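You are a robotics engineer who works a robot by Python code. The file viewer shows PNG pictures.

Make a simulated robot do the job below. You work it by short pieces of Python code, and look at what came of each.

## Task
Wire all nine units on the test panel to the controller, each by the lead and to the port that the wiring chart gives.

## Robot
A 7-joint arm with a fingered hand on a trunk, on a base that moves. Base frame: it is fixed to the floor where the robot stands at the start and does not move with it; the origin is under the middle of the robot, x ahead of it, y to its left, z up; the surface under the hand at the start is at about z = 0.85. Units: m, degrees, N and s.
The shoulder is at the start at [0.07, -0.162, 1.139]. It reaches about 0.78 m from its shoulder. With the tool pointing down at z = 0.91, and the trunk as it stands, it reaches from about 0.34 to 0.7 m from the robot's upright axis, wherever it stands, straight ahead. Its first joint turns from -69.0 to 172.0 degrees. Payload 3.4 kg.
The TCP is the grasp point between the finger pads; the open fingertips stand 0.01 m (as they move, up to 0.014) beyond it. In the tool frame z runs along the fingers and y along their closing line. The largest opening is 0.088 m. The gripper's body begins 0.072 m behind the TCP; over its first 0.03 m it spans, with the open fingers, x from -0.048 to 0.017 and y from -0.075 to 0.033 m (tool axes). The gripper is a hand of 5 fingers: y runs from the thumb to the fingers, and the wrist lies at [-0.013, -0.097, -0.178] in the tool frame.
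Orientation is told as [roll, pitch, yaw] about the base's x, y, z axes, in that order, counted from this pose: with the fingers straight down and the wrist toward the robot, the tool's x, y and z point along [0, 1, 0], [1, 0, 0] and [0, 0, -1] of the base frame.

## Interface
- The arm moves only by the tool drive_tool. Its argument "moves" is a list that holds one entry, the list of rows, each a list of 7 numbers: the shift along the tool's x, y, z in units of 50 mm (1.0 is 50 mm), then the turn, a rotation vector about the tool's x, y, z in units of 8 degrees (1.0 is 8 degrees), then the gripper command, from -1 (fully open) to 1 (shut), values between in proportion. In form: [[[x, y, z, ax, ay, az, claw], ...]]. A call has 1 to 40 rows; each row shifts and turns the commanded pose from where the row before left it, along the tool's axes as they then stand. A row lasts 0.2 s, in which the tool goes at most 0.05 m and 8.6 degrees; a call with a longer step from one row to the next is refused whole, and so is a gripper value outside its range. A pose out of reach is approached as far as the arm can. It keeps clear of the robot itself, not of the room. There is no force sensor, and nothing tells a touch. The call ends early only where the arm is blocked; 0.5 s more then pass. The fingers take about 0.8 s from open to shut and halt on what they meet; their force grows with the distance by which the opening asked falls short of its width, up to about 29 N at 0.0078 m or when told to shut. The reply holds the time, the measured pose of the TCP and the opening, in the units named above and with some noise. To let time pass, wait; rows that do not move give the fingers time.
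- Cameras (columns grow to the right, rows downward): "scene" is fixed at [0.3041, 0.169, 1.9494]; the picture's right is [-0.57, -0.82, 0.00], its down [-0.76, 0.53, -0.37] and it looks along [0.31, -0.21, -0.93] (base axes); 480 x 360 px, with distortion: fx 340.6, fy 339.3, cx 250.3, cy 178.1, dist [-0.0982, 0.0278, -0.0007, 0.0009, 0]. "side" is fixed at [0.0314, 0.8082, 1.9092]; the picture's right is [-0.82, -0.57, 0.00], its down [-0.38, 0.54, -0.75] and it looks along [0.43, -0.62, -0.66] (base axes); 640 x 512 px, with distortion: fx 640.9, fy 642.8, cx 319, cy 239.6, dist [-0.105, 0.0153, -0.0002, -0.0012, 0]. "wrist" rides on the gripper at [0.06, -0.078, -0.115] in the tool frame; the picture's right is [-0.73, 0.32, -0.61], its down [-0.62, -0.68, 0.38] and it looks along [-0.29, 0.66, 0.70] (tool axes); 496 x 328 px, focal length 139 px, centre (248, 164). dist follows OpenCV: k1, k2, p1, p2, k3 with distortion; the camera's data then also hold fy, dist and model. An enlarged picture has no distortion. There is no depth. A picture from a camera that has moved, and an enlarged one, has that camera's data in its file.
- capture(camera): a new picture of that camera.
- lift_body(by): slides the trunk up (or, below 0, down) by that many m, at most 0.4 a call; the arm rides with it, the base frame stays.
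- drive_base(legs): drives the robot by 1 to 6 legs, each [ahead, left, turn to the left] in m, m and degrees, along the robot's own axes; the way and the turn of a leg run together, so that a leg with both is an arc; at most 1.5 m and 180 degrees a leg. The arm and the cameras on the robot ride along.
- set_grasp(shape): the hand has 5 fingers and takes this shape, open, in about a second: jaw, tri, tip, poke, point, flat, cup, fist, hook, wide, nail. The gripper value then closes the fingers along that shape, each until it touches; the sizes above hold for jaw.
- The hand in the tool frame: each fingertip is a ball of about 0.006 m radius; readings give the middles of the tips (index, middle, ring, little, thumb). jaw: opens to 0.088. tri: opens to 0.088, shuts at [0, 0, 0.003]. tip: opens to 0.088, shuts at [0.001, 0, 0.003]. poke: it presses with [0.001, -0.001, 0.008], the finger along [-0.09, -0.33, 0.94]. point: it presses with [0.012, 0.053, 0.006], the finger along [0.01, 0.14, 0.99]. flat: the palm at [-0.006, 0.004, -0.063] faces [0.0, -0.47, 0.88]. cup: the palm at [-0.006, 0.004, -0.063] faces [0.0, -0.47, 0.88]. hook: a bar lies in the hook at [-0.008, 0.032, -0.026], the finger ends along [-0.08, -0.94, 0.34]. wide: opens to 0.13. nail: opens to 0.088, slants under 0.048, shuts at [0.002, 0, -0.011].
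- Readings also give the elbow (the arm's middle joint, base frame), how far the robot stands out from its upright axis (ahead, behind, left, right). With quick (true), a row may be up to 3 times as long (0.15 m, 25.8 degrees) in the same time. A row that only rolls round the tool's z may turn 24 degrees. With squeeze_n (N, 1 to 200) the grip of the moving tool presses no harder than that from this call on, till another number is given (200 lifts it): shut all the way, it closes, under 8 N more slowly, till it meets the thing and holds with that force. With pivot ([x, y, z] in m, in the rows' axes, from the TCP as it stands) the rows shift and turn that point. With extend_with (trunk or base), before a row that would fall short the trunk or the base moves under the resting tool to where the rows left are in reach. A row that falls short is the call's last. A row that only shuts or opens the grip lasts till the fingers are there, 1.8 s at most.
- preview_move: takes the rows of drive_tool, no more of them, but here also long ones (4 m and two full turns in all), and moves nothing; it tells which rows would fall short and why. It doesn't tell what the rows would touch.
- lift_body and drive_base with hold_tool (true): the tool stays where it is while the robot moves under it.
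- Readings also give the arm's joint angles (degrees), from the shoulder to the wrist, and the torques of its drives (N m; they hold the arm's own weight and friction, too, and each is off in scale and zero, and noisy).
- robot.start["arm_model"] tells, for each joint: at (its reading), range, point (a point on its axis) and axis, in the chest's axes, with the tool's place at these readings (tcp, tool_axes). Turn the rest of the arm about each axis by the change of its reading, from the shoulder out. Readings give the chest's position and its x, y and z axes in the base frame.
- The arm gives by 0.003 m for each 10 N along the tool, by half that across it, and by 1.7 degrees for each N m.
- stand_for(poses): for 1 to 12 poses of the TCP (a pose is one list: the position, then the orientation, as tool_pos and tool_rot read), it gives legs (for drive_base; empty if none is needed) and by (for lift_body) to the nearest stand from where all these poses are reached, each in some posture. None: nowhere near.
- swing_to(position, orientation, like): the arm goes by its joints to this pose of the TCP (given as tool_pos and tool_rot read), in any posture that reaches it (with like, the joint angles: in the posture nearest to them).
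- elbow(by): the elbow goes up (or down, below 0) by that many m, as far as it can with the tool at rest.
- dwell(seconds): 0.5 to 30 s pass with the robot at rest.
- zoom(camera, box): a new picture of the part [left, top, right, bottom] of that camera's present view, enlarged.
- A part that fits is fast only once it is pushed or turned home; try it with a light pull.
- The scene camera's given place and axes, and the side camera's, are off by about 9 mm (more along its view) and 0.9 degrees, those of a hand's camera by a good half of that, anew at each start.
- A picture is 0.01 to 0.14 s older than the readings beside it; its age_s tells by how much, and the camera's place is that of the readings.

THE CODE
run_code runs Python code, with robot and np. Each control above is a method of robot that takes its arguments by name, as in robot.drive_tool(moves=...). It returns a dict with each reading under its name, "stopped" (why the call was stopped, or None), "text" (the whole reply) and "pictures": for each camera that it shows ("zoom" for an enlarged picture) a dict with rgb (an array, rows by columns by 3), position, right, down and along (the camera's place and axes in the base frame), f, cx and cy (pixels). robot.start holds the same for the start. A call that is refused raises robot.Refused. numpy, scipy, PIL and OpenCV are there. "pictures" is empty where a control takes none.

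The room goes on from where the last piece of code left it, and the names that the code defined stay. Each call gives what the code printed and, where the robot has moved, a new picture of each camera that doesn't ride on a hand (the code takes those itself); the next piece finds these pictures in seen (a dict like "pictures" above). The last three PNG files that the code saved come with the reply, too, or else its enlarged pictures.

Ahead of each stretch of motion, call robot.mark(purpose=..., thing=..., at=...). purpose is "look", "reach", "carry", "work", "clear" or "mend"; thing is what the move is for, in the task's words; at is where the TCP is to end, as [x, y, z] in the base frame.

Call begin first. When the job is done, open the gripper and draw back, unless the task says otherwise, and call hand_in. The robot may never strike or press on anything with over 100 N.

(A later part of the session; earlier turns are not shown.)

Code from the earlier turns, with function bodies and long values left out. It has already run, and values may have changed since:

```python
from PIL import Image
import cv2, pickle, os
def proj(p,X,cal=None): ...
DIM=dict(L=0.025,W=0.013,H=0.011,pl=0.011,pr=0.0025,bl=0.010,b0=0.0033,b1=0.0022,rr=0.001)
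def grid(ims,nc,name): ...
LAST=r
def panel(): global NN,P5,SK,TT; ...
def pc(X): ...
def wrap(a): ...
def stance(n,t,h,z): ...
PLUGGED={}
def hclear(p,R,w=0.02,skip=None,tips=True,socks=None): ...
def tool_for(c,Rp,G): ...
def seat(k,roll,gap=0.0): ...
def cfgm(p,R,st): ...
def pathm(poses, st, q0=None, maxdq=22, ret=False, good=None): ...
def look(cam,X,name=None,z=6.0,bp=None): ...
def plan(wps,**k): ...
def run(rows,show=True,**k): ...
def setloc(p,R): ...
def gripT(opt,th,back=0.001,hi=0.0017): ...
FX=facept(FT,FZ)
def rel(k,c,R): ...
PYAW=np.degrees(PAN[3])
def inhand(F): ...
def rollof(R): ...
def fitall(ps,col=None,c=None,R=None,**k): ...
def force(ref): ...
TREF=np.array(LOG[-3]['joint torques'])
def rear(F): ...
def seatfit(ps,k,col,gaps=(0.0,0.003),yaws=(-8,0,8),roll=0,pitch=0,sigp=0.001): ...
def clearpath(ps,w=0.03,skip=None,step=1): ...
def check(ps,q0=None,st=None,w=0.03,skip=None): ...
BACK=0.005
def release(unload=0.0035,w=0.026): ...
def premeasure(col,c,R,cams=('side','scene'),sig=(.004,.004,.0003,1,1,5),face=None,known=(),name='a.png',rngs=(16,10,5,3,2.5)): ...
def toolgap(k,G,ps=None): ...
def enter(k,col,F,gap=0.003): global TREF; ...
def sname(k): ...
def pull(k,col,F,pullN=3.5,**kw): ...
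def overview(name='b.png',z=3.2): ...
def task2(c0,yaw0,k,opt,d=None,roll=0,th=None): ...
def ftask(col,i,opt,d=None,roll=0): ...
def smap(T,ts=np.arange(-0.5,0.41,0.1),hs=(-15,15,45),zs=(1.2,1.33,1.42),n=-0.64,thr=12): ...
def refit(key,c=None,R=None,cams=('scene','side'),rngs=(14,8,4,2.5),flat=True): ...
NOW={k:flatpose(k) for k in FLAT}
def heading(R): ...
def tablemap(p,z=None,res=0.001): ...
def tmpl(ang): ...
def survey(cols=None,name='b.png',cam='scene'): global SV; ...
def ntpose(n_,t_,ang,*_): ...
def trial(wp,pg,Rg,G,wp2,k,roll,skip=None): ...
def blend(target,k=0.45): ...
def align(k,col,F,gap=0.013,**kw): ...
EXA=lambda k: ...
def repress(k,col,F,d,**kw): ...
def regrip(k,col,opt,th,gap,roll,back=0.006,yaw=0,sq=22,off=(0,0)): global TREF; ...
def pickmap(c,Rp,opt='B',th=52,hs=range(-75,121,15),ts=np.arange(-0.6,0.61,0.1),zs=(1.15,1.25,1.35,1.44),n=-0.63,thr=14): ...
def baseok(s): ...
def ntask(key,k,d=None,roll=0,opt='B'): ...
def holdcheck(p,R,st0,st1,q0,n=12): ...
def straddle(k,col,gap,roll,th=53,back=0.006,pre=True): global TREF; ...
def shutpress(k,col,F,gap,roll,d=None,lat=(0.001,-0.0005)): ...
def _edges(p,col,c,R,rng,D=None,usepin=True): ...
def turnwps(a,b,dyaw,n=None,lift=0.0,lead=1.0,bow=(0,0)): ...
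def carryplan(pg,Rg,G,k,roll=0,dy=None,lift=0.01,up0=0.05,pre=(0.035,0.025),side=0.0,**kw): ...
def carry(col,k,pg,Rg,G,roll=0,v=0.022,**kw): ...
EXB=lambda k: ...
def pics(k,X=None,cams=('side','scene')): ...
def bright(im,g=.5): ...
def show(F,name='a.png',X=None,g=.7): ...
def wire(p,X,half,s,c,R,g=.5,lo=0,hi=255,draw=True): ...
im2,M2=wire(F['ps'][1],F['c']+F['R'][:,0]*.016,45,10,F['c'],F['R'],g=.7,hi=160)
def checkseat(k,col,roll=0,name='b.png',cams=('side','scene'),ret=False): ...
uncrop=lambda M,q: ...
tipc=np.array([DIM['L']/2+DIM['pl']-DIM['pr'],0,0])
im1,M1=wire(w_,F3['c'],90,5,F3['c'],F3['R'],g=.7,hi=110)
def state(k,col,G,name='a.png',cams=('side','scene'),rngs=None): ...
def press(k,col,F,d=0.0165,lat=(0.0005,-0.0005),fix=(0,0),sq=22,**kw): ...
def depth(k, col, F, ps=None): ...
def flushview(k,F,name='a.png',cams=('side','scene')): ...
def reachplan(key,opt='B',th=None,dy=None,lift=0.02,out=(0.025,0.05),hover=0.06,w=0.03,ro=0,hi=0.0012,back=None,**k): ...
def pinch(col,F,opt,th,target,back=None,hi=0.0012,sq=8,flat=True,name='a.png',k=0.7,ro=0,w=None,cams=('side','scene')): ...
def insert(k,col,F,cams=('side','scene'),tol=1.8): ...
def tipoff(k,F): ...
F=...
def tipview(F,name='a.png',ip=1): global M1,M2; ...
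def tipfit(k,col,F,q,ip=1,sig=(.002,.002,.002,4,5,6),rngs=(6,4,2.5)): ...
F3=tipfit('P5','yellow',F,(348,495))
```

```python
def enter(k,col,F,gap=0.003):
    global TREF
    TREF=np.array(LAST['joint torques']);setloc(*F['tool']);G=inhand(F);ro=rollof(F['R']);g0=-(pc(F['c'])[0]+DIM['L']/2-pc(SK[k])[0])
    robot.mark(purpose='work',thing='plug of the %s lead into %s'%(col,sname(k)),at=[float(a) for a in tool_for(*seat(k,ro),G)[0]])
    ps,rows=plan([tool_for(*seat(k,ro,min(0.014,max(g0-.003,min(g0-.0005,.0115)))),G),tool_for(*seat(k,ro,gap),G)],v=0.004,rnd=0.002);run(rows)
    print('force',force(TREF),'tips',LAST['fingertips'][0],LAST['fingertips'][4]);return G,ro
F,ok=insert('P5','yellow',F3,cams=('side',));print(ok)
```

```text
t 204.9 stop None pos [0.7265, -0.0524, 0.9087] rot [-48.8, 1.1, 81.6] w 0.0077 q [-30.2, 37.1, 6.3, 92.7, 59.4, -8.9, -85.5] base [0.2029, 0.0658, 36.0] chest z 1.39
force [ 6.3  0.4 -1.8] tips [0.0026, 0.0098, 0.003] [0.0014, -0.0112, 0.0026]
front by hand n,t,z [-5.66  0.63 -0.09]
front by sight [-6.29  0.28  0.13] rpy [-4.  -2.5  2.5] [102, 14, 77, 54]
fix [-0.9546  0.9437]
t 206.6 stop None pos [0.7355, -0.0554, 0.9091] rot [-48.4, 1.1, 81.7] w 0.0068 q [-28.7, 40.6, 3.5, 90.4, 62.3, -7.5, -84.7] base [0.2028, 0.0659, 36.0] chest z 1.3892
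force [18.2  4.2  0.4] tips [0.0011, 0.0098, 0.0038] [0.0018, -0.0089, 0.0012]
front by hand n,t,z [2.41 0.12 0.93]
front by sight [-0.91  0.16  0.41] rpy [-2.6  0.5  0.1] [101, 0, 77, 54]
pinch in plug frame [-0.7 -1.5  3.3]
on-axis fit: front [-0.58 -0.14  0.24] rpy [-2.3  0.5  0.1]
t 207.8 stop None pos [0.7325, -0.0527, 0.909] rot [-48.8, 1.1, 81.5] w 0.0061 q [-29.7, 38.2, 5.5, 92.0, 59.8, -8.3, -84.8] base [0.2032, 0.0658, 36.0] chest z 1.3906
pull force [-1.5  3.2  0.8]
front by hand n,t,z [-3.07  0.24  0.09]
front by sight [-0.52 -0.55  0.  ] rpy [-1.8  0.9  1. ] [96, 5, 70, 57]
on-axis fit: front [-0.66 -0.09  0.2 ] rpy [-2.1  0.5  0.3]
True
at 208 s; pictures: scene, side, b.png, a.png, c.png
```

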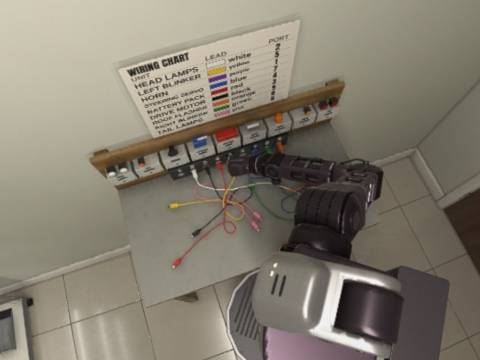

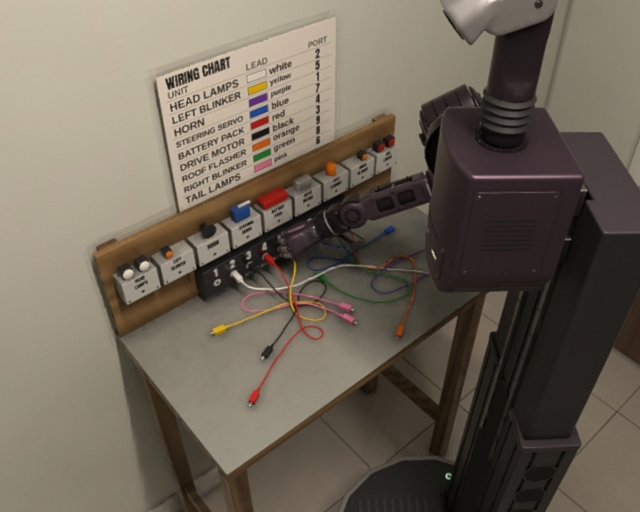

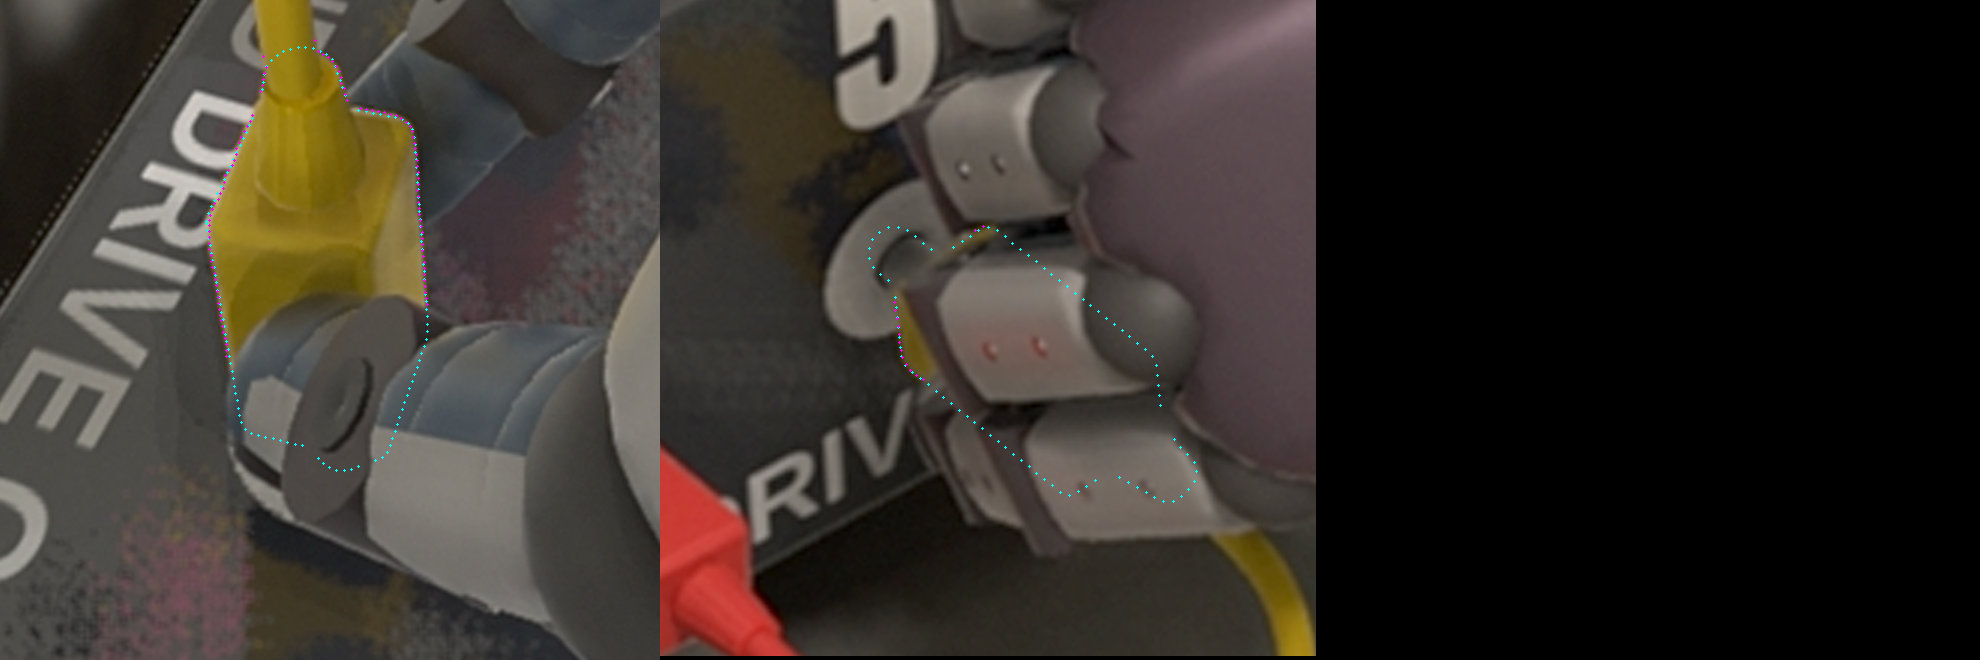

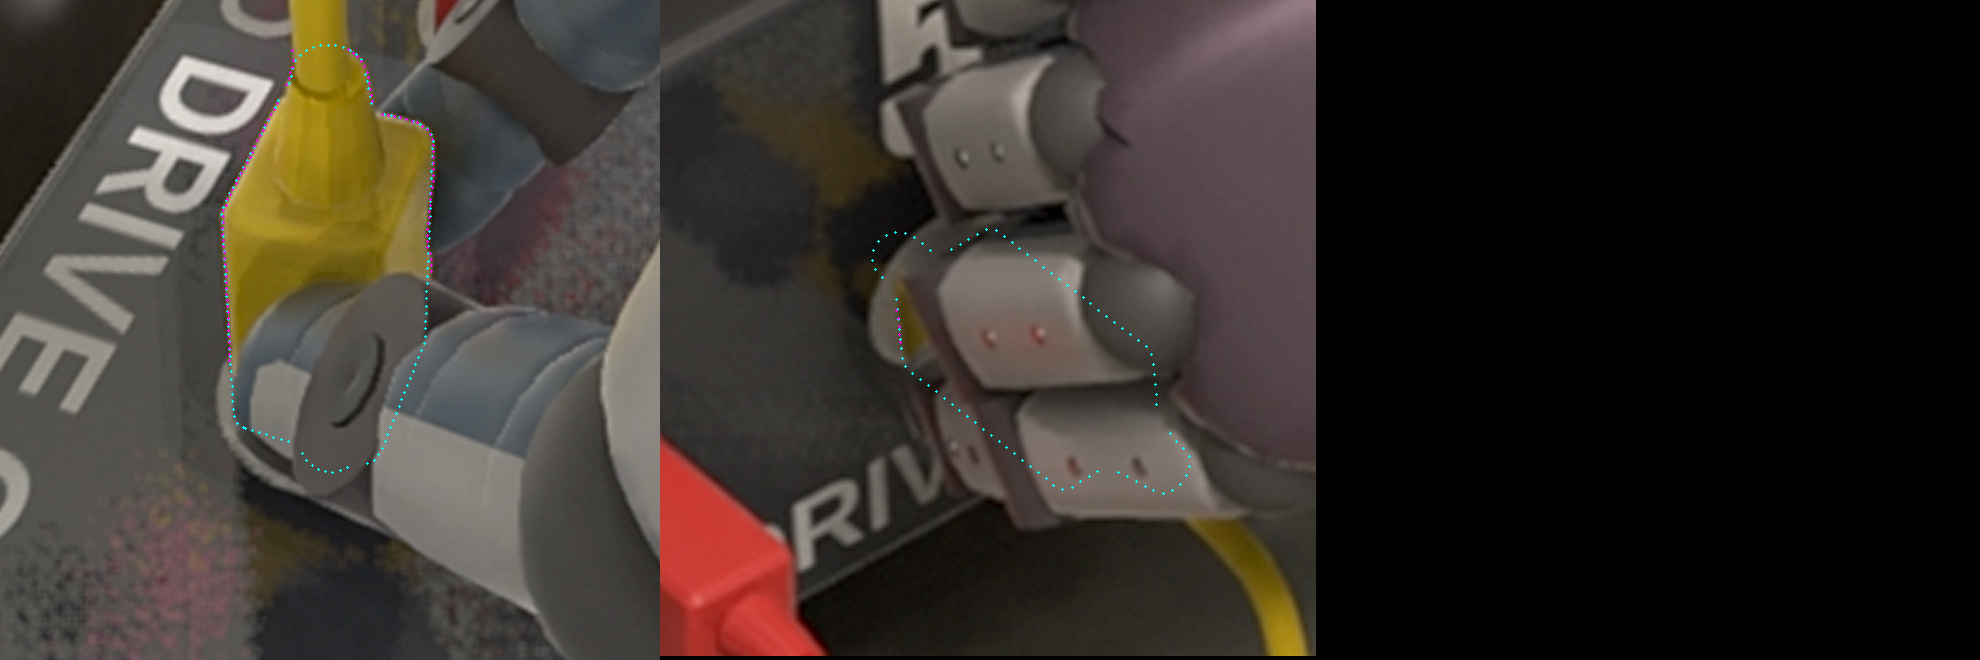

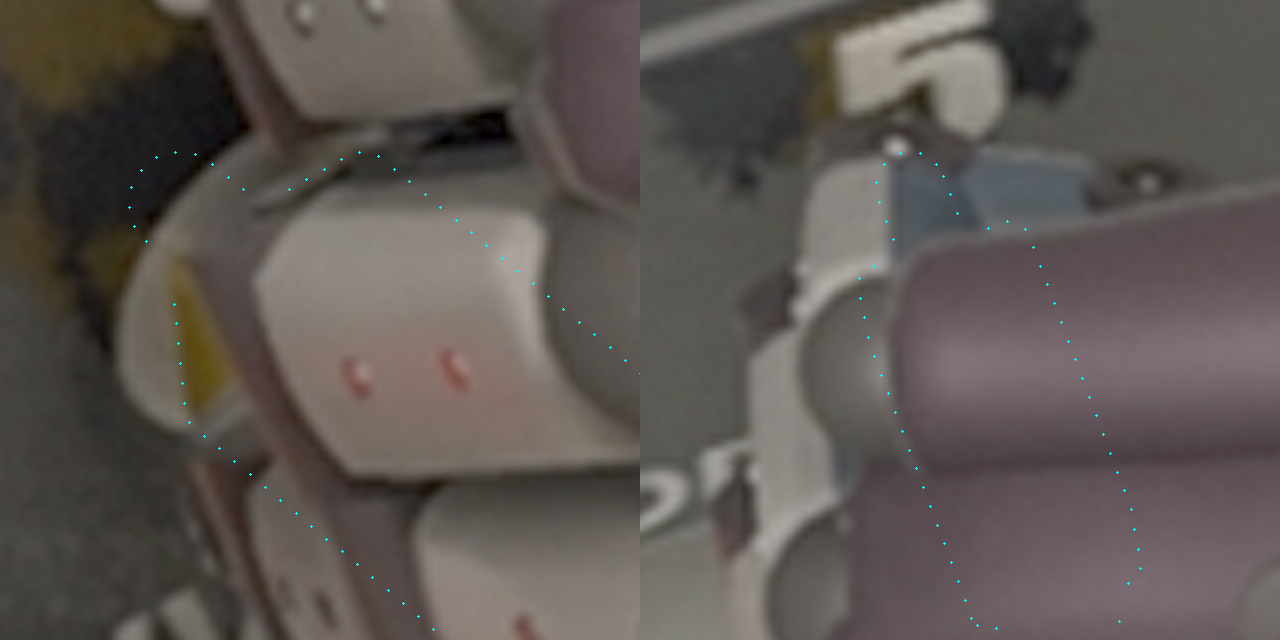

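```python
PLUGGED['P5']='yellow'
S=survey(['pink','yellow','red','orange','green','blue'],'a.png','side');print(S)
```

```text
pink [(np.float64(-0.205), np.float64(0.021), -150, 0.85), (np.float64(-0.235), np.float64(0.003), -156, 0.85)]
yellow [(np.float64(-0.079), np.float64(-0.23), 72, 0.83), (np.float64(-0.179), np.float64(-0.068), 36, 0.64)]
red [(np.float64(-0.271), np.float64(-0.276), 120, 0.94), (np.float64(-0.014), np.float64(-0.019), -12, 0.59)]
orange [(np.float64(-0.336), np.float64(0.059), 120, 0.95), (np.float64(-0.153), np.float64(0.149), 54, 0.66)]
green [(np.float64(-0.109), np.float64(0.038), 12, 0.72)]
blue [(np.float64(-0.082), np.float64(0.282), -84, 0.87), (np.float64(-0.085), np.float64(0.263), 102, 0.58)]
{'pink': [(np.float64(-0.20500000000000002), np.float64(0.02100000000000002), -150, 0.8525438904762268), (np.float64(-0.23500000000000004), np.float64(0.0030000000000000027), -156, 0.8510296940803528)], 'yellow': [(np.float64(-0.079), np.float64(-0.22999999999999998), 72, 0.8299821019172668), (np.float64(-0.179), np.float64(-0.068), 36, 0.6426563262939453)], 'red': [(np.float64(-0.271), np.float64(-0.27599999999999997), 120, 0.9386271238327026), (np.float64(-0.013999999999999999), np.float64(-0.01899999999999996), -12, 0.5862134099006653)], 'orange': [(np.float64(-0.336), np.float64(0.05900000000000005), 120, 0.9548507332801819), (np.float64(-0.15300000000000002), np.float64(0.14900000000000008), 54, 0.6639291048049927)], 'green': [(np.float64(-0.109), np.float64(0.038000000000000034), 12, 0.7212286591529846)], 'blue': [(np.float64(-0.082), np.float64(0.2820000000000001), -84, 0.8683615326881409), (np.float64(-0.085), np.float64(0.26300000000000007), 102, 0.5778983235359192)]}
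at 208 s; pictures: a.png
```

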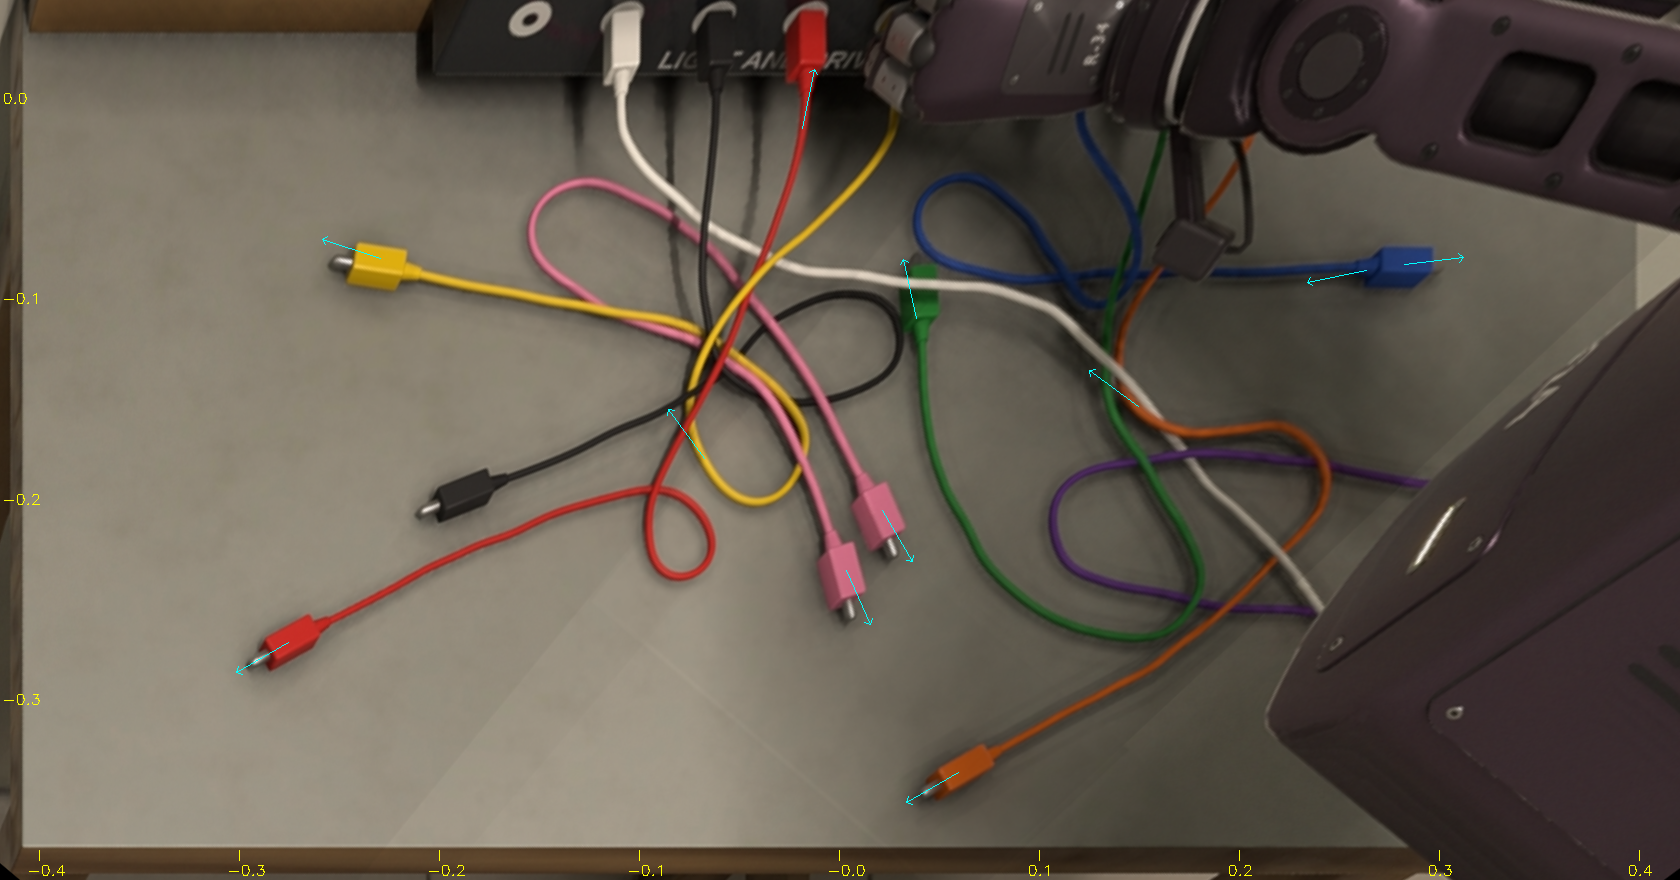

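```python
P_=pc(FX);print(P_.min(0),P_.max(0),len(FX))
im=np.zeros((400,1700,3),np.uint8)
for n_,t_,z_ in P_:cv2.circle(im,(int((t_+.42)*2000),int((1.05-z_)*2000)),1,(255,255,255),-1)
for k in SK:n_,t_,z_=pc(SK[k]);cv2.drawMarker(im,(int((t_+.42)*2000),int((1.05-z_)*2000)),(0,255,0),cv2.MARKER_CROSS,7,1)
Image.fromarray(im).save('b.png')
print({k:pc(SK[k]).round(4).tolist() for k in SK})
ims=[]
for key,e in [(('pink',0),S['pink'][0]),(('pink',1),S['pink'][1]),(('yellow',0),S['yellow'][0]),(('red',0),S['red'][0]),(('black',0),(-0.197,-0.188,112))]:ims+=refit(key,*ntpose(*e))
NOW[('orange','f')]=ntpose(*S['orange'][0]);NOW[('green','f')]=ntpose(-0.099,0.04,3);NOW[('blue','f')]=ntpose(-0.085,0.284,-87)
ims+=refit(('orange','f'),*NOW[('orange','f')],cams=('side',))+refit(('green','f'),*NOW[('green','f')])+refit(('blue','f'),*NOW[('blue','f')],cams=('side',))
grid(ims,6,'a.png')
```

```text
[-0.     -0.3576  0.8782] [0.     0.3569 1.0244] 9507
{'P1': [0.0, -0.1757, 0.9046], 'U1': [-0.0001, -0.3434, 0.9874], 'P2': [0.0, -0.1318, 0.9046], 'U2': [-0.0001, -0.2575, 0.9874], 'P3': [0.0, -0.0879, 0.9046], 'U3': [-0.0001, -0.1717, 0.9874], 'P4': [0.0, -0.0439, 0.9046], 'U4': [-0.0001, -0.0858, 0.9874], 'P5': [0.0, 0.0, 0.9046], 'U5': [-0.0001, 0.0, 0.9874], 'P6': [-0.0, 0.0439, 0.9046], 'U6': [-0.0001, 0.0859, 0.9874], 'P7': [-0.0, 0.0879, 0.9046], 'U7': [-0.0001, 0.1717, 0.9874], 'P8': [-0.0, 0.1318, 0.9046], 'U8': [-0.0001, 0.2575, 0.9874], 'P9': [-0.0, 0.1757, 0.9046], 'U9': [-0.0001, 0.3434, 0.9874]}
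('pink', 0) n,t,z [-0.2069  0.0201  0.8588] rpy [   0.2    1.2 -170.9] rel yaw -156 moved 2.1 [89, 137]
('pink', 1) n,t,z [-0.2366  0.0017  0.8586] rpy [   0.6    1.3 -179.4] rel yaw -164 moved 2.1 [87, 135]
('yellow', 0) n,t,z [-0.0818 -0.2311  0.8587] rpy [ 0.1 -0.  65.9] rel yaw 81 moved 3.1 [86, 142]
('red', 0) n,t,z [-0.2701 -0.2747  0.8587] rpy [ -1.4  -0.7 104.2] rel yaw 119 moved 1.6 [95, 132]
('black', 0) n,t,z [-0.1969 -0.1882  0.8594] rpy [-0.4  3.6 94.4] rel yaw 110 moved 0.8 [96, 137]
('orange', 'f') n,t,z [-0.335   0.0611  0.8586] rpy [ -1.5  -0.5 105. ] rel yaw 120 moved 2.3 [116]
('green', 'f') n,t,z [-0.0975  0.0406  0.8586] rpy [ -1.2   0.7 -11.2] rel yaw 4 moved 1.6 [75, 96]
('blue', 'f') n,t,z [-0.082   0.281   0.8586] rpy [   0.2    0.4 -105.9] rel yaw -91 moved 4.2 [93]
at 208 s; pictures: b.png, a.png
```

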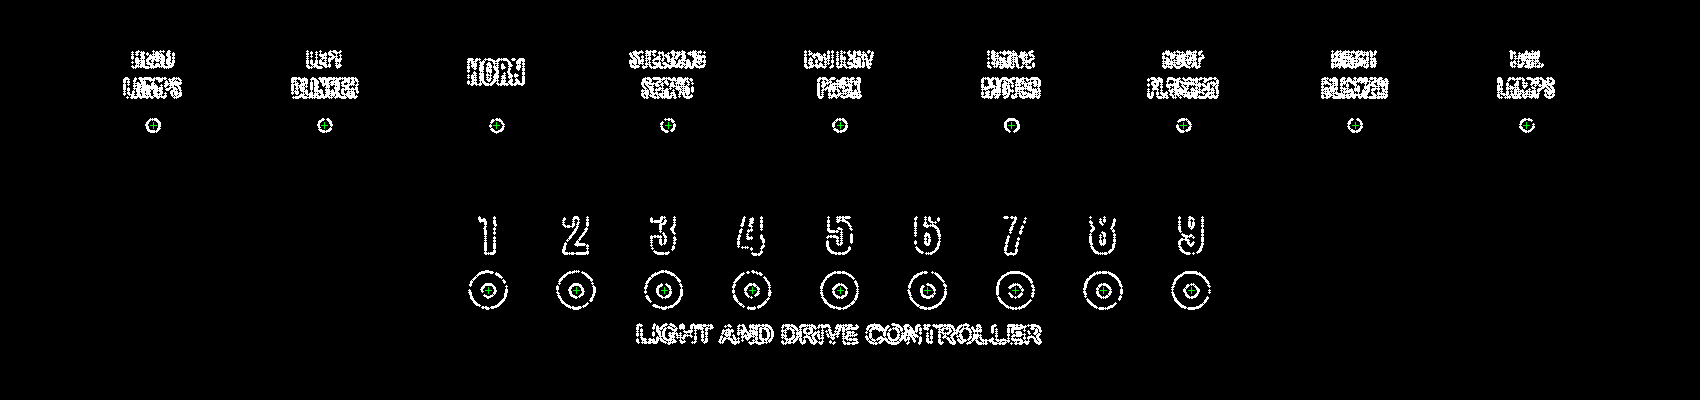

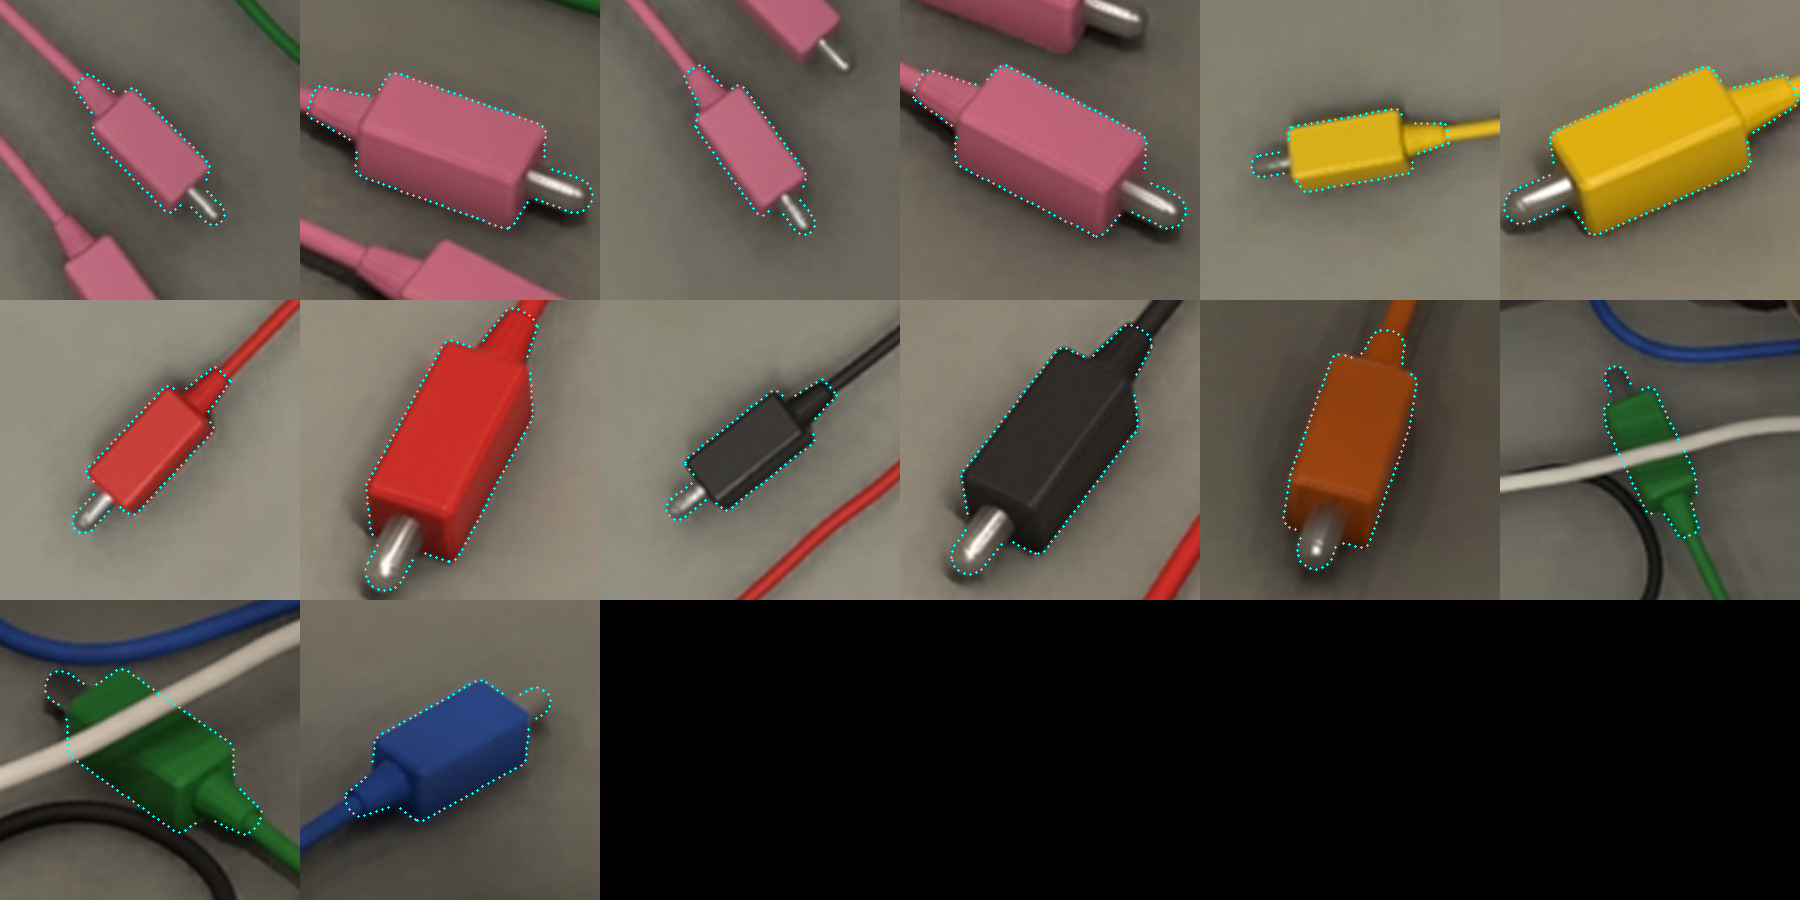

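```python
import time
NOW[('white','f')]=ntpose(-0.30,0.275,-140)
GB=gripT('B',52,BACK,.0012)
TS=np.arange(-0.6,0.61,0.1);HS=range(-30,106,15);ZS=(1.15,1.25,1.35,1.44)
def posemap(poses,n=-0.64):
    M=np.full((len(poses),len(HS),len(TS),len(ZS)),-99.)
    for ip,(p,R) in enumerate(poses):
        for i,h in enumerate(HS):
            for j,t in enumerate(TS):
                for l,z in enumerate(ZS):
                    Q,m=cfgm(p,R,stance(n,t,h,z))
                    if Q is not None:M[ip,i,j,l]=m.max()
    return M
t0=time.time()
PM={key:posemap([tool_for(*NOW[key],GB)])[0] for key in [('pink',0),('pink',1),('red',0),('black',0),('orange','f'),('green','f'),('blue','f'),('white','f'),('purple',0),('purple',1)]}
print(time.time()-t0)
def pr(Ms):
    names=list(Ms)
    for a in range(0,len(names),3):
        ks=names[a:a+3];print('     '+' | '.join('%-38s'%str(k) for k in ks));print('     '+' | '.join(' '.join('%2d'%round(t*10) for t in TS) for k in ks))
        for i,h in enumerate(HS):print('%4d '%h+' | '.join(' '.join('%2d'%m if m>8 else ' .' for m in Ms[k][i].max(-1)) for k in ks))
pr(PM)
```

```text
3.943408966064453
     ('pink', 0)                            | ('pink', 1)                            | ('red', 0)                            
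     -6 -5 -4 -3 -2 -1  0  1  2  3  4  5  6 | -6 -5 -4 -3 -2 -1  0  1  2  3  4  5  6 | -6 -5 -4 -3 -2 -1  0  1  2  3  4  5  6
 -30  .  .  .  .  .  .  .  .  .  .  .  .  . |  .  .  .  .  .  .  .  .  .  .  .  .  . |  .  .  .  .  .  .  .  .  .  .  .  .  .
 -15  . 16  .  .  .  .  .  .  .  .  .  .  . |  . 14  .  .  .  .  .  .  .  .  .  .  . |  .  .  .  .  .  .  .  .  .  .  .  .  .
   0  . 25 16  .  .  .  .  .  .  .  .  .  . | 16 23 15  .  .  .  .  .  .  .  .  .  . |  .  .  .  .  .  .  .  .  .  .  .  .  .
  15 24 34 25 21 12  .  .  .  .  .  .  .  . | 25 30 24 18 10  .  .  .  .  .  .  .  . |  .  .  .  .  .  .  .  .  .  .  .  .  .
  30 25 39 35 28 20 11  .  .  .  .  .  .  . | 29 35 32 24 18  8  .  .  .  .  .  .  . |  .  .  .  8 11 12  .  .  .  .  .  .  .
  45  . 34 37 36 26 19 11  .  .  .  .  .  . | 21 31 35 35 24 16 10  .  .  .  .  .  . |  .  .  8 13 15 17 15  .  .  .  .  .  .
  60  . 40 37 33 34 26 21  .  .  .  .  .  . |  . 43 36 31 31 26 16  .  .  .  .  .  . |  .  .  8 13 18 20 18 14  .  .  .  .  .
  75  . 26 36 41 32 30 25 14  .  .  .  .  . |  . 30 39 41 32 27 21 10  .  .  .  .  . |  .  .  . 13 19 20 20 16  .  .  .  .  .
  90  .  . 29 40 43 35 25 19  .  .  .  .  . |  .  . 31 40 41 36 23 15  .  .  .  .  . |  .  .  .  . 11 17 18 17  9  .  .  .  .
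 105  .  .  . 30 38 43 36 23  .  .  .  .  . |  .  . 11 31 38 41 32 19  .  .  .  .  . |  .  .  .  .  .  9 13 12  .  .  .  .  .
     ('black', 0)                           | ('orange', 'f')                        | ('green', 'f')                        
     -6 -5 -4 -3 -2 -1  0  1  2  3  4  5  6 | -6 -5 -4 -3 -2 -1  0  1  2  3  4  5  6 | -6 -5 -4 -3 -2 -1  0  1  2  3  4  5  6
 -30  .  .  .  .  .  .  .  .  .  .  .  .  . |  .  .  .  .  .  .  .  .  .  .  .  .  . |  .  .  . 36 48 41 29 15  .  .  .  .  .
 -15  .  .  .  .  .  .  .  .  .  .  .  .  . |  .  .  .  .  .  .  .  .  .  .  .  .  . |  .  . 16 43 56 55 46 34 16  .  .  .  .
   0  .  .  .  .  .  .  .  .  .  .  .  .  . |  .  .  .  .  .  .  . 10 10  .  .  .  . |  .  . 21 45 61 54 52 48 35 16  .  .  .
  15  .  .  .  .  .  .  .  .  .  .  .  .  . |  .  .  .  .  .  . 11 15 18 14  .  .  . |  .  . 19 44 57 62 64 56 46 35 15  .  .
  30  .  .  .  .  .  .  .  .  .  .  .  .  . |  .  .  .  .  9 14 16 19 22 22 15  .  . |  .  .  9 33 45 58 58 59 55 41 34 12  .
  45  .  .  .  .  .  8 11  9  .  .  .  .  . |  .  .  .  . 10 18 23 24 27 27 23  9  . |  .  .  . 17 31 38 51 53 58 52 39 37  .
  60  .  .  .  .  .  9 12 13  .  .  .  .  . |  .  .  .  .  . 19 26 28 30 31 28 20  . |  .  .  .  8 22 31 42 50 52 54 50 41 27
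  75  .  .  .  .  .  . 12 12 11  .  .  .  . |  .  .  .  .  . 13 23 30 33 33 30 24  9 |  .  .  .  . 13 25 35 38 48 49 53 41 37
  90  .  .  .  .  .  .  . 11  9  .  .  .  . |  .  .  .  .  .  . 14 21 29 28 31 25 15 |  .  .  .  .  . 20 18 33 37 44 51 44 43
 105  .  .  .  .  .  .  .  .  .  .  .  .  . |  .  .  .  .  .  .  . 11 17 25 26 24 15 |  .  .  .  .  .  .  . 27 33 40 41 48 48
     ('blue', 'f')                          | ('white', 'f')                         | ('purple', 0)                         
     -6 -5 -4 -3 -2 -1  0  1  2  3  4  5  6 | -6 -5 -4 -3 -2 -1  0  1  2  3  4  5  6 | -6 -5 -4 -3 -2 -1  0  1  2  3  4  5  6
 -30  .  .  .  . 31 21 12  .  .  .  .  .  . |  .  . 23 18 14  .  .  .  .  .  .  .  . |  .  .  . 48 43 40 26  8  .  .  .  .  .
 -15  .  .  . 38 37 26 13  .  .  .  .  .  . |  .  . 29 22  9  .  .  .  .  .  .  .  . |  .  . 13 50 41 44 32 14  .  .  .  .  .
   0  .  .  . 38 38 34 24 12  .  .  .  .  . |  .  . 37 34 17 15  .  .  .  .  .  .  . |  .  . 26 52 48 45 39 21  .  .  .  .  .
  15  .  . 19 42 39 39 26  8  .  .  .  .  . |  .  . 48 39 24 19 10  .  .  .  .  .  . |  .  . 22 49 51 46 41 27  .  .  .  .  .
  30  .  . 10 48 41 41 31 18  .  .  .  .  . |  .  . 45 43 31 25 15  9  .  .  .  .  . |  .  .  . 42 45 38 41 29 10  .  .  .  .
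  45  .  .  . 38 45 43 33 32 21  9  .  .  . |  .  . 29 41 35 30 17 14 10  .  .  .  . |  .  .  . 33 39 32 37 31 13  .  .  .  .
  60  .  .  . 31 47 42 34 35 30 17 17 13  . |  .  . 21 41 44 34 24 16 15 14  .  .  . |  .  .  . 26 34 29 31 28 13  8  . 11  .
  75  .  .  .  . 32 38 35 33 33 24 24 21 13 |  .  .  . 34 36 44 35 26 19 18 14  .  . |  .  .  .  . 22 20 26 23 13 10 12 14 10
  90  .  .  .  . 24 31 33 32 32 31 32 30 25 |  .  .  .  8 31 38 43 36 28 20 21 11  . |  .  .  .  . 10 14 16 22 19 15 14 19 17
 105  .  .  .  .  . 23 30 29 38 34 38 39 27 |  .  .  .  . 16 29 38 46 40 28 25 16  . |  .  .  .  .  . 19 18 27 28 25 20 21 25
     ('purple', 1)                         
     -6 -5 -4 -3 -2 -1  0  1  2  3  4  5  6
 -30  .  .  . 53 44 45 34 14  .  .  .  .  .
 -15  .  . 31 54 51 47 39 18  .  .  .  .  .
   0  .  . 36 56 57 48 41 24  .  .  .  .  .
  15  .  . 30 50 46 46 42 31  .  .  .  .  .
  30  .  .  . 44 40 40 37 29  .  .  .  .  .
  45  .  .  . 29 39 36 31 27 11  .  .  .  .
  60  .  .  . 23 31 18 23 24 10  .  .  .  .
  75  .  .  .  . 15 15 19 17  .  .  .  8  .
  90  .  .  .  .  9 11 22 17 13 10  . 13 20
 105  .  .  .  .  . 18 13 23 22 19 16 15 25
at 208 s; pictures: none, as the robot has not moved
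```

```python
ROLLS=(-30,-15,0,15,30)
SM={k:posemap([tool_for(*seat(k,ro),GB) for ro in (ROLLS if k[0]=='U' else (-10,0,10))]) for k in ['P1','P6']+['U%d'%i for i in range(1,10)]}
pr({k:SM[k].max(0) for k in SM})
for k in ('U1','U5','U9'):print(k,[(ro,np.round(hclear(*tool_for(*seat(k,ro),GB),w=.024,tips=False),3).tolist()) for ro in (-60,-45,-30,-15,0,15,30,45,60)])
```

```text
P1                                     | P6                                     | U1                                    
     -6 -5 -4 -3 -2 -1  0  1  2  3  4  5  6 | -6 -5 -4 -3 -2 -1  0  1  2  3  4  5  6 | -6 -5 -4 -3 -2 -1  0  1  2  3  4  5  6
 -30  . 17 31 26 16  .  .  .  .  .  .  .  . |  .  .  .  . 32 28 19  .  .  .  .  .  . | 35 32 24 13  .  .  .  .  .  .  .  .  .
 -15  . 45 54 50 39 25  .  .  .  .  .  .  . |  .  .  . 42 51 52 41 28 11  .  .  .  . | 51 56 48 35 19  .  .  .  .  .  .  .  .
   0 31 49 61 65 55 46 29  8  .  .  .  .  . |  .  . 23 46 60 65 57 49 33 13  .  .  . | 58 61 61 52 41 23  .  .  .  .  .  .  .
  15 32 54 64 61 62 58 50 32  .  .  .  .  . |  .  . 26 50 62 61 62 57 50 36 13  .  . | 64 60 62 63 56 45 25  .  .  .  .  .  .
  30 28 48 56 63 64 65 55 48 34  .  .  .  . |  .  . 22 43 53 65 64 65 57 52 39  .  . | 61 65 65 65 63 56 47 26  .  .  .  .  .
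  45 18 32 45 55 59 63 62 49 49 29  .  .  . |  .  .  8 33 43 53 59 63 64 53 50 39  . | 55 57 58 62 62 63 55 47  .  .  .  .  .
  60  . 17 30 39 52 54 60 59 48 43  .  .  . |  .  .  . 16 29 35 50 54 58 61 47 42  . | 35 42 47 50 57 59 61 55 42  .  .  .  .
  75  .  8 23 31 41 45 52 57 50 49 28  .  . |  .  .  .  . 22 30 41 44 53 54 54 50 38 | 28 32 37 40 44 53 59 56 47  .  .  .  .
  90  .  . 13 26 37 39 44 47 55 51 44  .  . |  .  .  .  . 11 24 33 39 43 46 56 50 46 | 19 30 31 34 39 44 55 58 54 31  .  .  .
 105  .  .  . 21 28 36 39 42 50 53 50  .  . |  .  .  .  .  . 12 28 34 38 40 49 52 49 | 11 26 29 29 35 45 50 53 58 40  .  .  .
     U2                                     | U3                                     | U4                                    
     -6 -5 -4 -3 -2 -1  0  1  2  3  4  5  6 | -6 -5 -4 -3 -2 -1  0  1  2  3  4  5  6 | -6 -5 -4 -3 -2 -1  0  1  2  3  4  5  6
 -30 35 35 31 23 11  .  .  .  .  .  .  .  . |  . 35 35 30 21  9  .  .  .  .  .  .  . |  .  . 35 34 29 20  .  .  .  .  .  .  .
 -15 46 52 56 46 33 17  .  .  .  .  .  .  . | 35 47 54 54 44 31 14  .  .  .  .  .  . |  . 37 48 55 53 43 29 12  .  .  .  .  .
   0 53 60 62 61 51 38 20  .  .  .  .  .  . | 45 56 61 63 61 52 36 17  .  .  .  .  . | 21 46 56 62 63 60 50 34 14  .  .  .  .
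  15 62 62 61 61 62 56 42 22  .  .  .  .  . | 47 64 62 64 62 61 53 40 19  .  .  .  . | 22 47 64 64 64 63 59 51 37 15  .  .  .
  30 55 63 64 65 64 63 56 46 22  .  .  .  . | 45 49 65 63 65 63 62 55 43 17  .  .  . | 23 47 55 65 62 65 62 61 53 40  .  .  .
  45 47 57 58 60 64 61 62 54 47  .  .  .  . | 36 47 59 58 61 64 60 61 53 45  .  .  . |  . 37 49 58 59 61 63 59 59 52 42  .  .
  60 29 36 43 46 50 58 58 59 54 35  .  .  . | 18 30 38 44 46 51 59 59 57 53 26  .  . |  . 19 30 39 45 47 51 61 61 55 48 14  .
  75 17 29 33 37 40 45 55 62 56 49  .  .  . |  8 17 30 33 36 40 45 57 63 56 48  .  . |  .  8 18 30 33 36 41 46 57 62 57 43  .
  90  . 25 31 31 35 40 45 56 58 50 22  .  . |  .  . 26 31 32 37 40 47 54 57 47  .  . |  .  . 15 26 31 32 37 41 48 54 58 49  .
 105  . 14 27 28 31 37 46 51 55 54 34  .  . |  .  . 15 28 29 31 39 47 50 56 50 26  . |  .  .  . 16 29 29 31 41 48 51 56 50 14
     U5                                     | U6                                     | U7                                    
     -6 -5 -4 -3 -2 -1  0  1  2  3  4  5  6 | -6 -5 -4 -3 -2 -1  0  1  2  3  4  5  6 | -6 -5 -4 -3 -2 -1  0  1  2  3  4  5  6
 -30  .  . 18 35 34 28 18  .  .  .  .  .  . |  .  .  . 24 35 33 27 16  .  .  .  .  . |  .  .  .  . 29 35 33 26 15  .  .  .  .
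 -15  .  . 40 49 55 52 41 26  9  .  .  .  . |  .  .  8 44 51 54 51 39 24  .  .  .  . |  .  .  . 21 47 50 55 49 37 22  .  .  .
   0  . 27 46 57 62 63 58 48 31 11  .  .  . |  .  . 29 48 57 61 62 56 46 28  8  .  . |  .  .  . 34 49 56 61 62 54 43 26  .  .
  15  . 30 49 62 64 63 63 57 51 34 11  .  . |  .  . 37 53 63 63 62 63 55 50 31  .  . |  .  .  . 41 56 65 61 62 63 54 48 28  .
  30  . 28 43 57 63 62 65 61 59 51 37  .  . |  .  . 36 44 57 63 63 65 61 57 49 34  . |  .  .  . 41 53 59 64 64 65 62 56 47 30
  45  . 18 36 52 59 58 60 63 59 58 52 37  . |  .  . 23 38 53 60 57 60 63 60 56 51 30 |  .  .  . 28 39 55 59 57 60 63 62 55 49
  60  .  . 19 31 41 46 48 54 63 63 55 47  . |  .  .  . 20 33 42 47 48 54 62 63 55 48 |  .  .  . 11 21 33 42 47 49 56 60 62 55
  75  .  .  . 26 31 34 37 42 48 57 60 57 36 |  .  .  .  . 27 31 35 38 43 49 57 57 54 |  .  .  .  . 16 28 32 36 38 44 51 57 56
  90  .  .  . 15 27 31 32 37 42 49 56 58 50 |  .  .  .  . 15 28 31 33 37 43 51 58 59 |  .  .  .  .  . 16 29 31 34 38 44 52 59
 105  .  .  .  . 17 29 29 32 42 48 49 57 51 |  .  .  .  .  . 22 29 29 32 42 49 49 60 |  .  .  .  .  .  8 24 28 29 33 43 50 51
     U8                                     | U9                                    
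     -6 -5 -4 -3 -2 -1  0  1  2  3  4  5  6 | -6 -5 -4 -3 -2 -1  0  1  2  3  4  5  6
 -30  .  .  .  .  . 33 35 32 25 13  .  .  . |  .  .  .  .  .  . 35 35 31 23 11  .  .
 -15  .  .  .  . 28 46 51 56 48 35 19  .  . |  .  .  .  .  . 33 46 52 56 46 33 17  .
   0  .  .  .  . 40 50 58 61 61 53 41 23  . |  .  .  .  .  . 43 53 60 62 61 51 39 20
  15  .  .  .  . 43 59 64 60 62 63 56 45 25 |  .  .  .  .  . 45 62 62 61 61 62 56 42
  30  .  .  .  . 45 47 61 65 65 65 63 56 47 |  .  .  .  .  . 46 55 63 64 65 64 63 56
  45  .  .  .  . 28 43 55 57 58 62 62 63 55 |  .  .  .  .  . 31 46 57 58 60 64 61 62
  60  .  .  .  . 19 21 35 42 47 50 57 59 61 |  .  .  .  .  . 18 28 36 43 47 50 58 58
  75  .  .  .  .  . 15 28 32 37 40 44 53 59 |  .  .  .  .  .  . 17 29 33 37 40 45 55
  90  .  .  .  .  .  . 19 30 31 34 38 44 55 |  .  .  .  .  .  .  . 24 31 31 35 40 45
 105  .  .  .  .  .  . 11 26 29 29 35 45 50 |  .  .  .  .  .  .  . 14 27 28 31 37 46
U1 [(-60, [0.018, 13.0]), (-45, [0.017, 13.0]), (-30, [0.017, 13.0]), (-15, [0.018, 14.0]), (0, [0.019, 13.0]), (15, [0.018, 13.0]), (30, [0.017, 13.0]), (45, [0.017, 13.0]), (60, [0.017, 13.0])]
U5 [(-60, [0.017, 14.0]), (-45, [0.017, 14.0]), (-30, [0.017, 14.0]), (-15, [0.018, 14.0]), (0, [0.019, 13.0]), (15, [0.018, 13.0]), (30, [0.017, 13.0]), (45, [0.017, 13.0]), (60, [0.017, 13.0])]
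U9 [(-60, [0.017, 14.0]), (-45, [0.017, 14.0]), (-30, [0.017, 14.0]), (-15, [0.018, 14.0]), (0, [0.019, 13.0]), (15, [0.018, 13.0]), (30, [0.017, 13.0]), (45, [0.017, 13.0]), (60, [0.017, 14.0])]
at 208 s; pictures: none, as the robot has not moved
```

```python
def search(P,ns=(-0.56,-0.64),ts=np.arange(-0.5,0.31,0.1),hs=range(0,106,15),zs=(1.2,1.3,1.38,1.44),top=6,thr=6,maxdq=30):
    out=[]
    for n in ns:
        for t in ts:
            if not baseok((n-.001,t)):continue
            for h in hs:
                for z in zs:
                    st=stance(n,t,h,z)
                    ok=True
                    for i in (0,-1):
                        Q,m=cfgm(*P[i],st)
                        if Q is None or m.max()<thr:ok=False;break
                    if not ok:continue
                    m=pathm(P,st,maxdq=maxdq)
                    if m>thr:out.append((round(m),n,round(t,2),h,z))
    out.sort(reverse=True);return out[:top] if top else out
t0=time.time()
for key in (('pink',0),('pink',1)):
    y=wrap(np.degrees(np.arctan2(NOW[key][1][1,0],NOW[key][1][0,0]))-PYAW)
    for d in (-y,-y-360):
        for ro in (-10,10):
            print(key,round(d),ro,search(ntask(key,'P6',d,ro)),round(time.time()-t0))
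```

```text
('pink', 0) 156 -10 [(13, -0.64, np.float64(-0.3), 45, 1.3), (13, -0.64, np.float64(-0.4), 15, 1.2), (11, -0.64, np.float64(-0.2), 75, 1.3), (11, -0.64, np.float64(-0.4), 30, 1.2), (9, -0.64, np.float64(-0.0), 105, 1.38), (8, -0.64, np.float64(-0.1), 90, 1.38)] 3
('pink', 0) 156 10 [(7, -0.64, np.float64(0.2), 105, 1.2)] 6
('pink', 0) -204 -10 [] 8
('pink', 0) -204 10 [] 9
('pink', 1) 164 -10 [(11, -0.64, np.float64(-0.4), 30, 1.2), (11, -0.64, np.float64(-0.4), 15, 1.2), (10, -0.64, np.float64(-0.3), 45, 1.3), (9, -0.64, np.float64(-0.0), 105, 1.38), (8, -0.64, np.float64(-0.2), 75, 1.3), (8, -0.64, np.float64(-0.3), 45, 1.2)] 12
('pink', 1) 164 10 [] 14
('pink', 1) -196 -10 [] 15
('pink', 1) -196 10 [] 16
at 208 s; pictures: none, as the robot has not moved
```

```python
X=ntpose(-0.135,-0.04,0)[0]
a=look('side',X,z=6);b=look('scene',X,z=6)
grid([bright(cv2.resize(a['rgb'],None,fx=1.8,fy=1.8,interpolation=cv2.INTER_CUBIC),.7),bright(cv2.resize(b['rgb'],None,fx=2,fy=2,interpolation=cv2.INTER_CUBIC),.7)],2,'a.png')
X=ntpose(-0.12,0.15,0)[0]
a=look('side',X,z=6);b=look('scene',X,z=6)
grid([bright(cv2.resize(a['rgb'],None,fx=1.8,fy=1.8,interpolation=cv2.INTER_CUBIC),.6),bright(cv2.resize(b['rgb'],None,fx=2,fy=2,interpolation=cv2.INTER_CUBIC),.6)],2,'b.png')
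w=robot.capture(camera='wrist')['pictures']['wrist'];Image.fromarray(bright(cv2.resize(w['rgb'],None,fx=3,fy=3,interpolation=cv2.INTER_CUBIC),.7)).save('c.png')
```

```text
at 208 s; pictures: c.png
```

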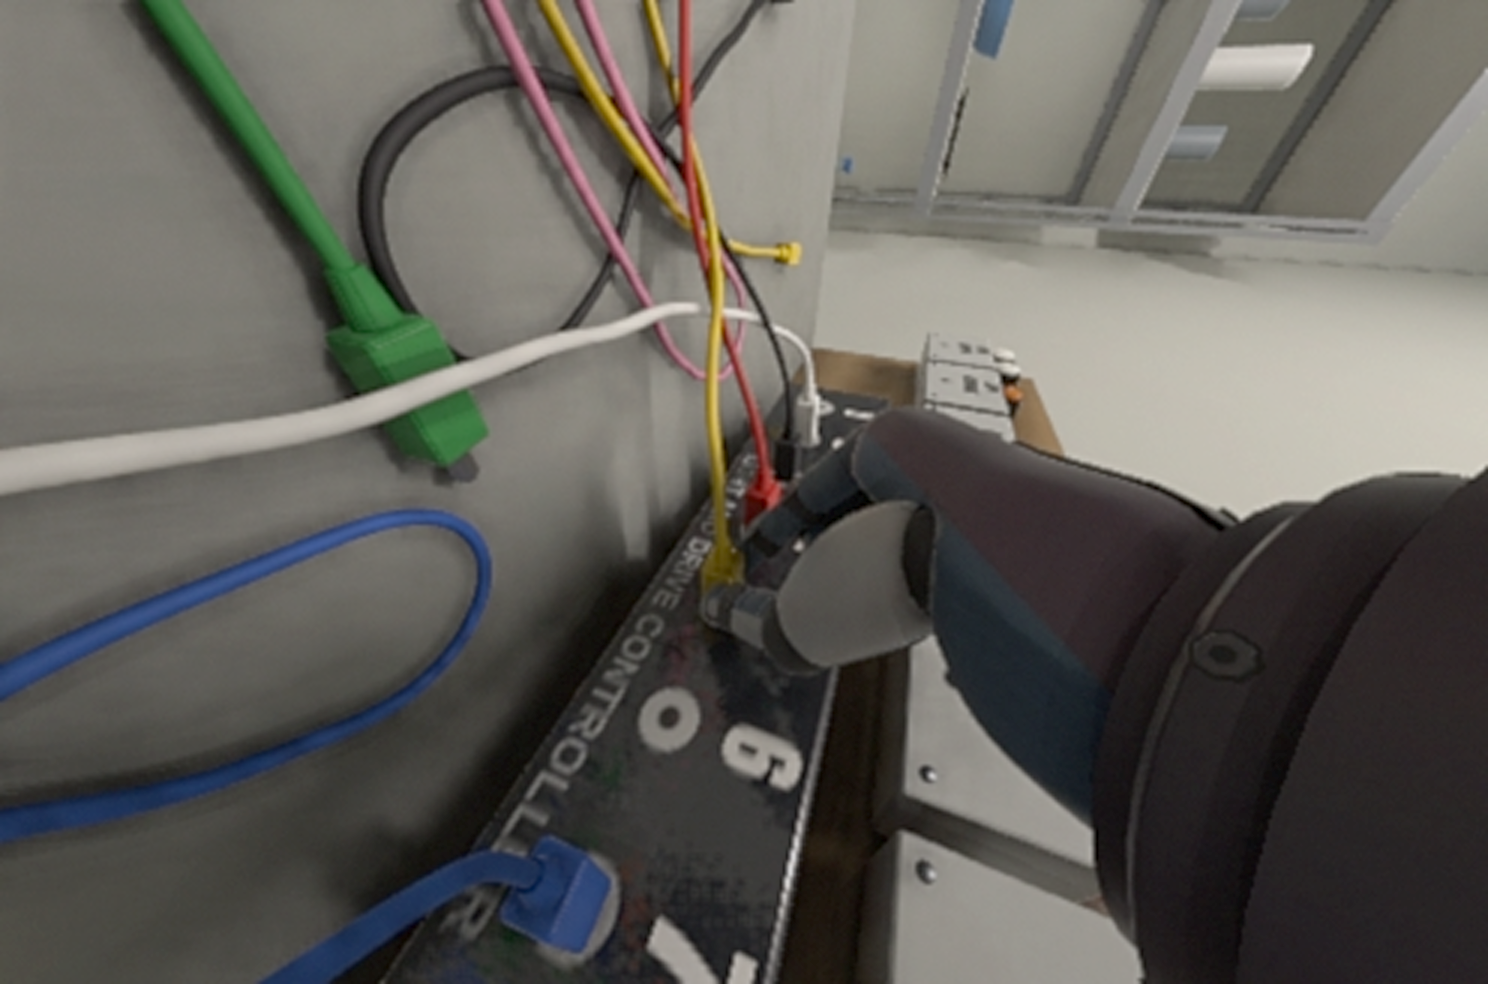

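```python
for nm,X in (('a.png',ntpose(-0.135,-0.04,0)[0]),('b.png',ntpose(-0.12,0.15,0)[0])):
    a=look('side',X,z=6);b=look('scene',X,z=6)
    A=cv2.resize(a['rgb'],(1000,800),interpolation=cv2.INTER_CUBIC);B=cv2.resize(b['rgb'][:,60:420],(800,800),interpolation=cv2.INTER_CUBIC)
    Image.fromarray(bright(np.hstack([A,B]),.65)).save(nm)
```

```text
at 208 s; pictures: a.png, b.png
```

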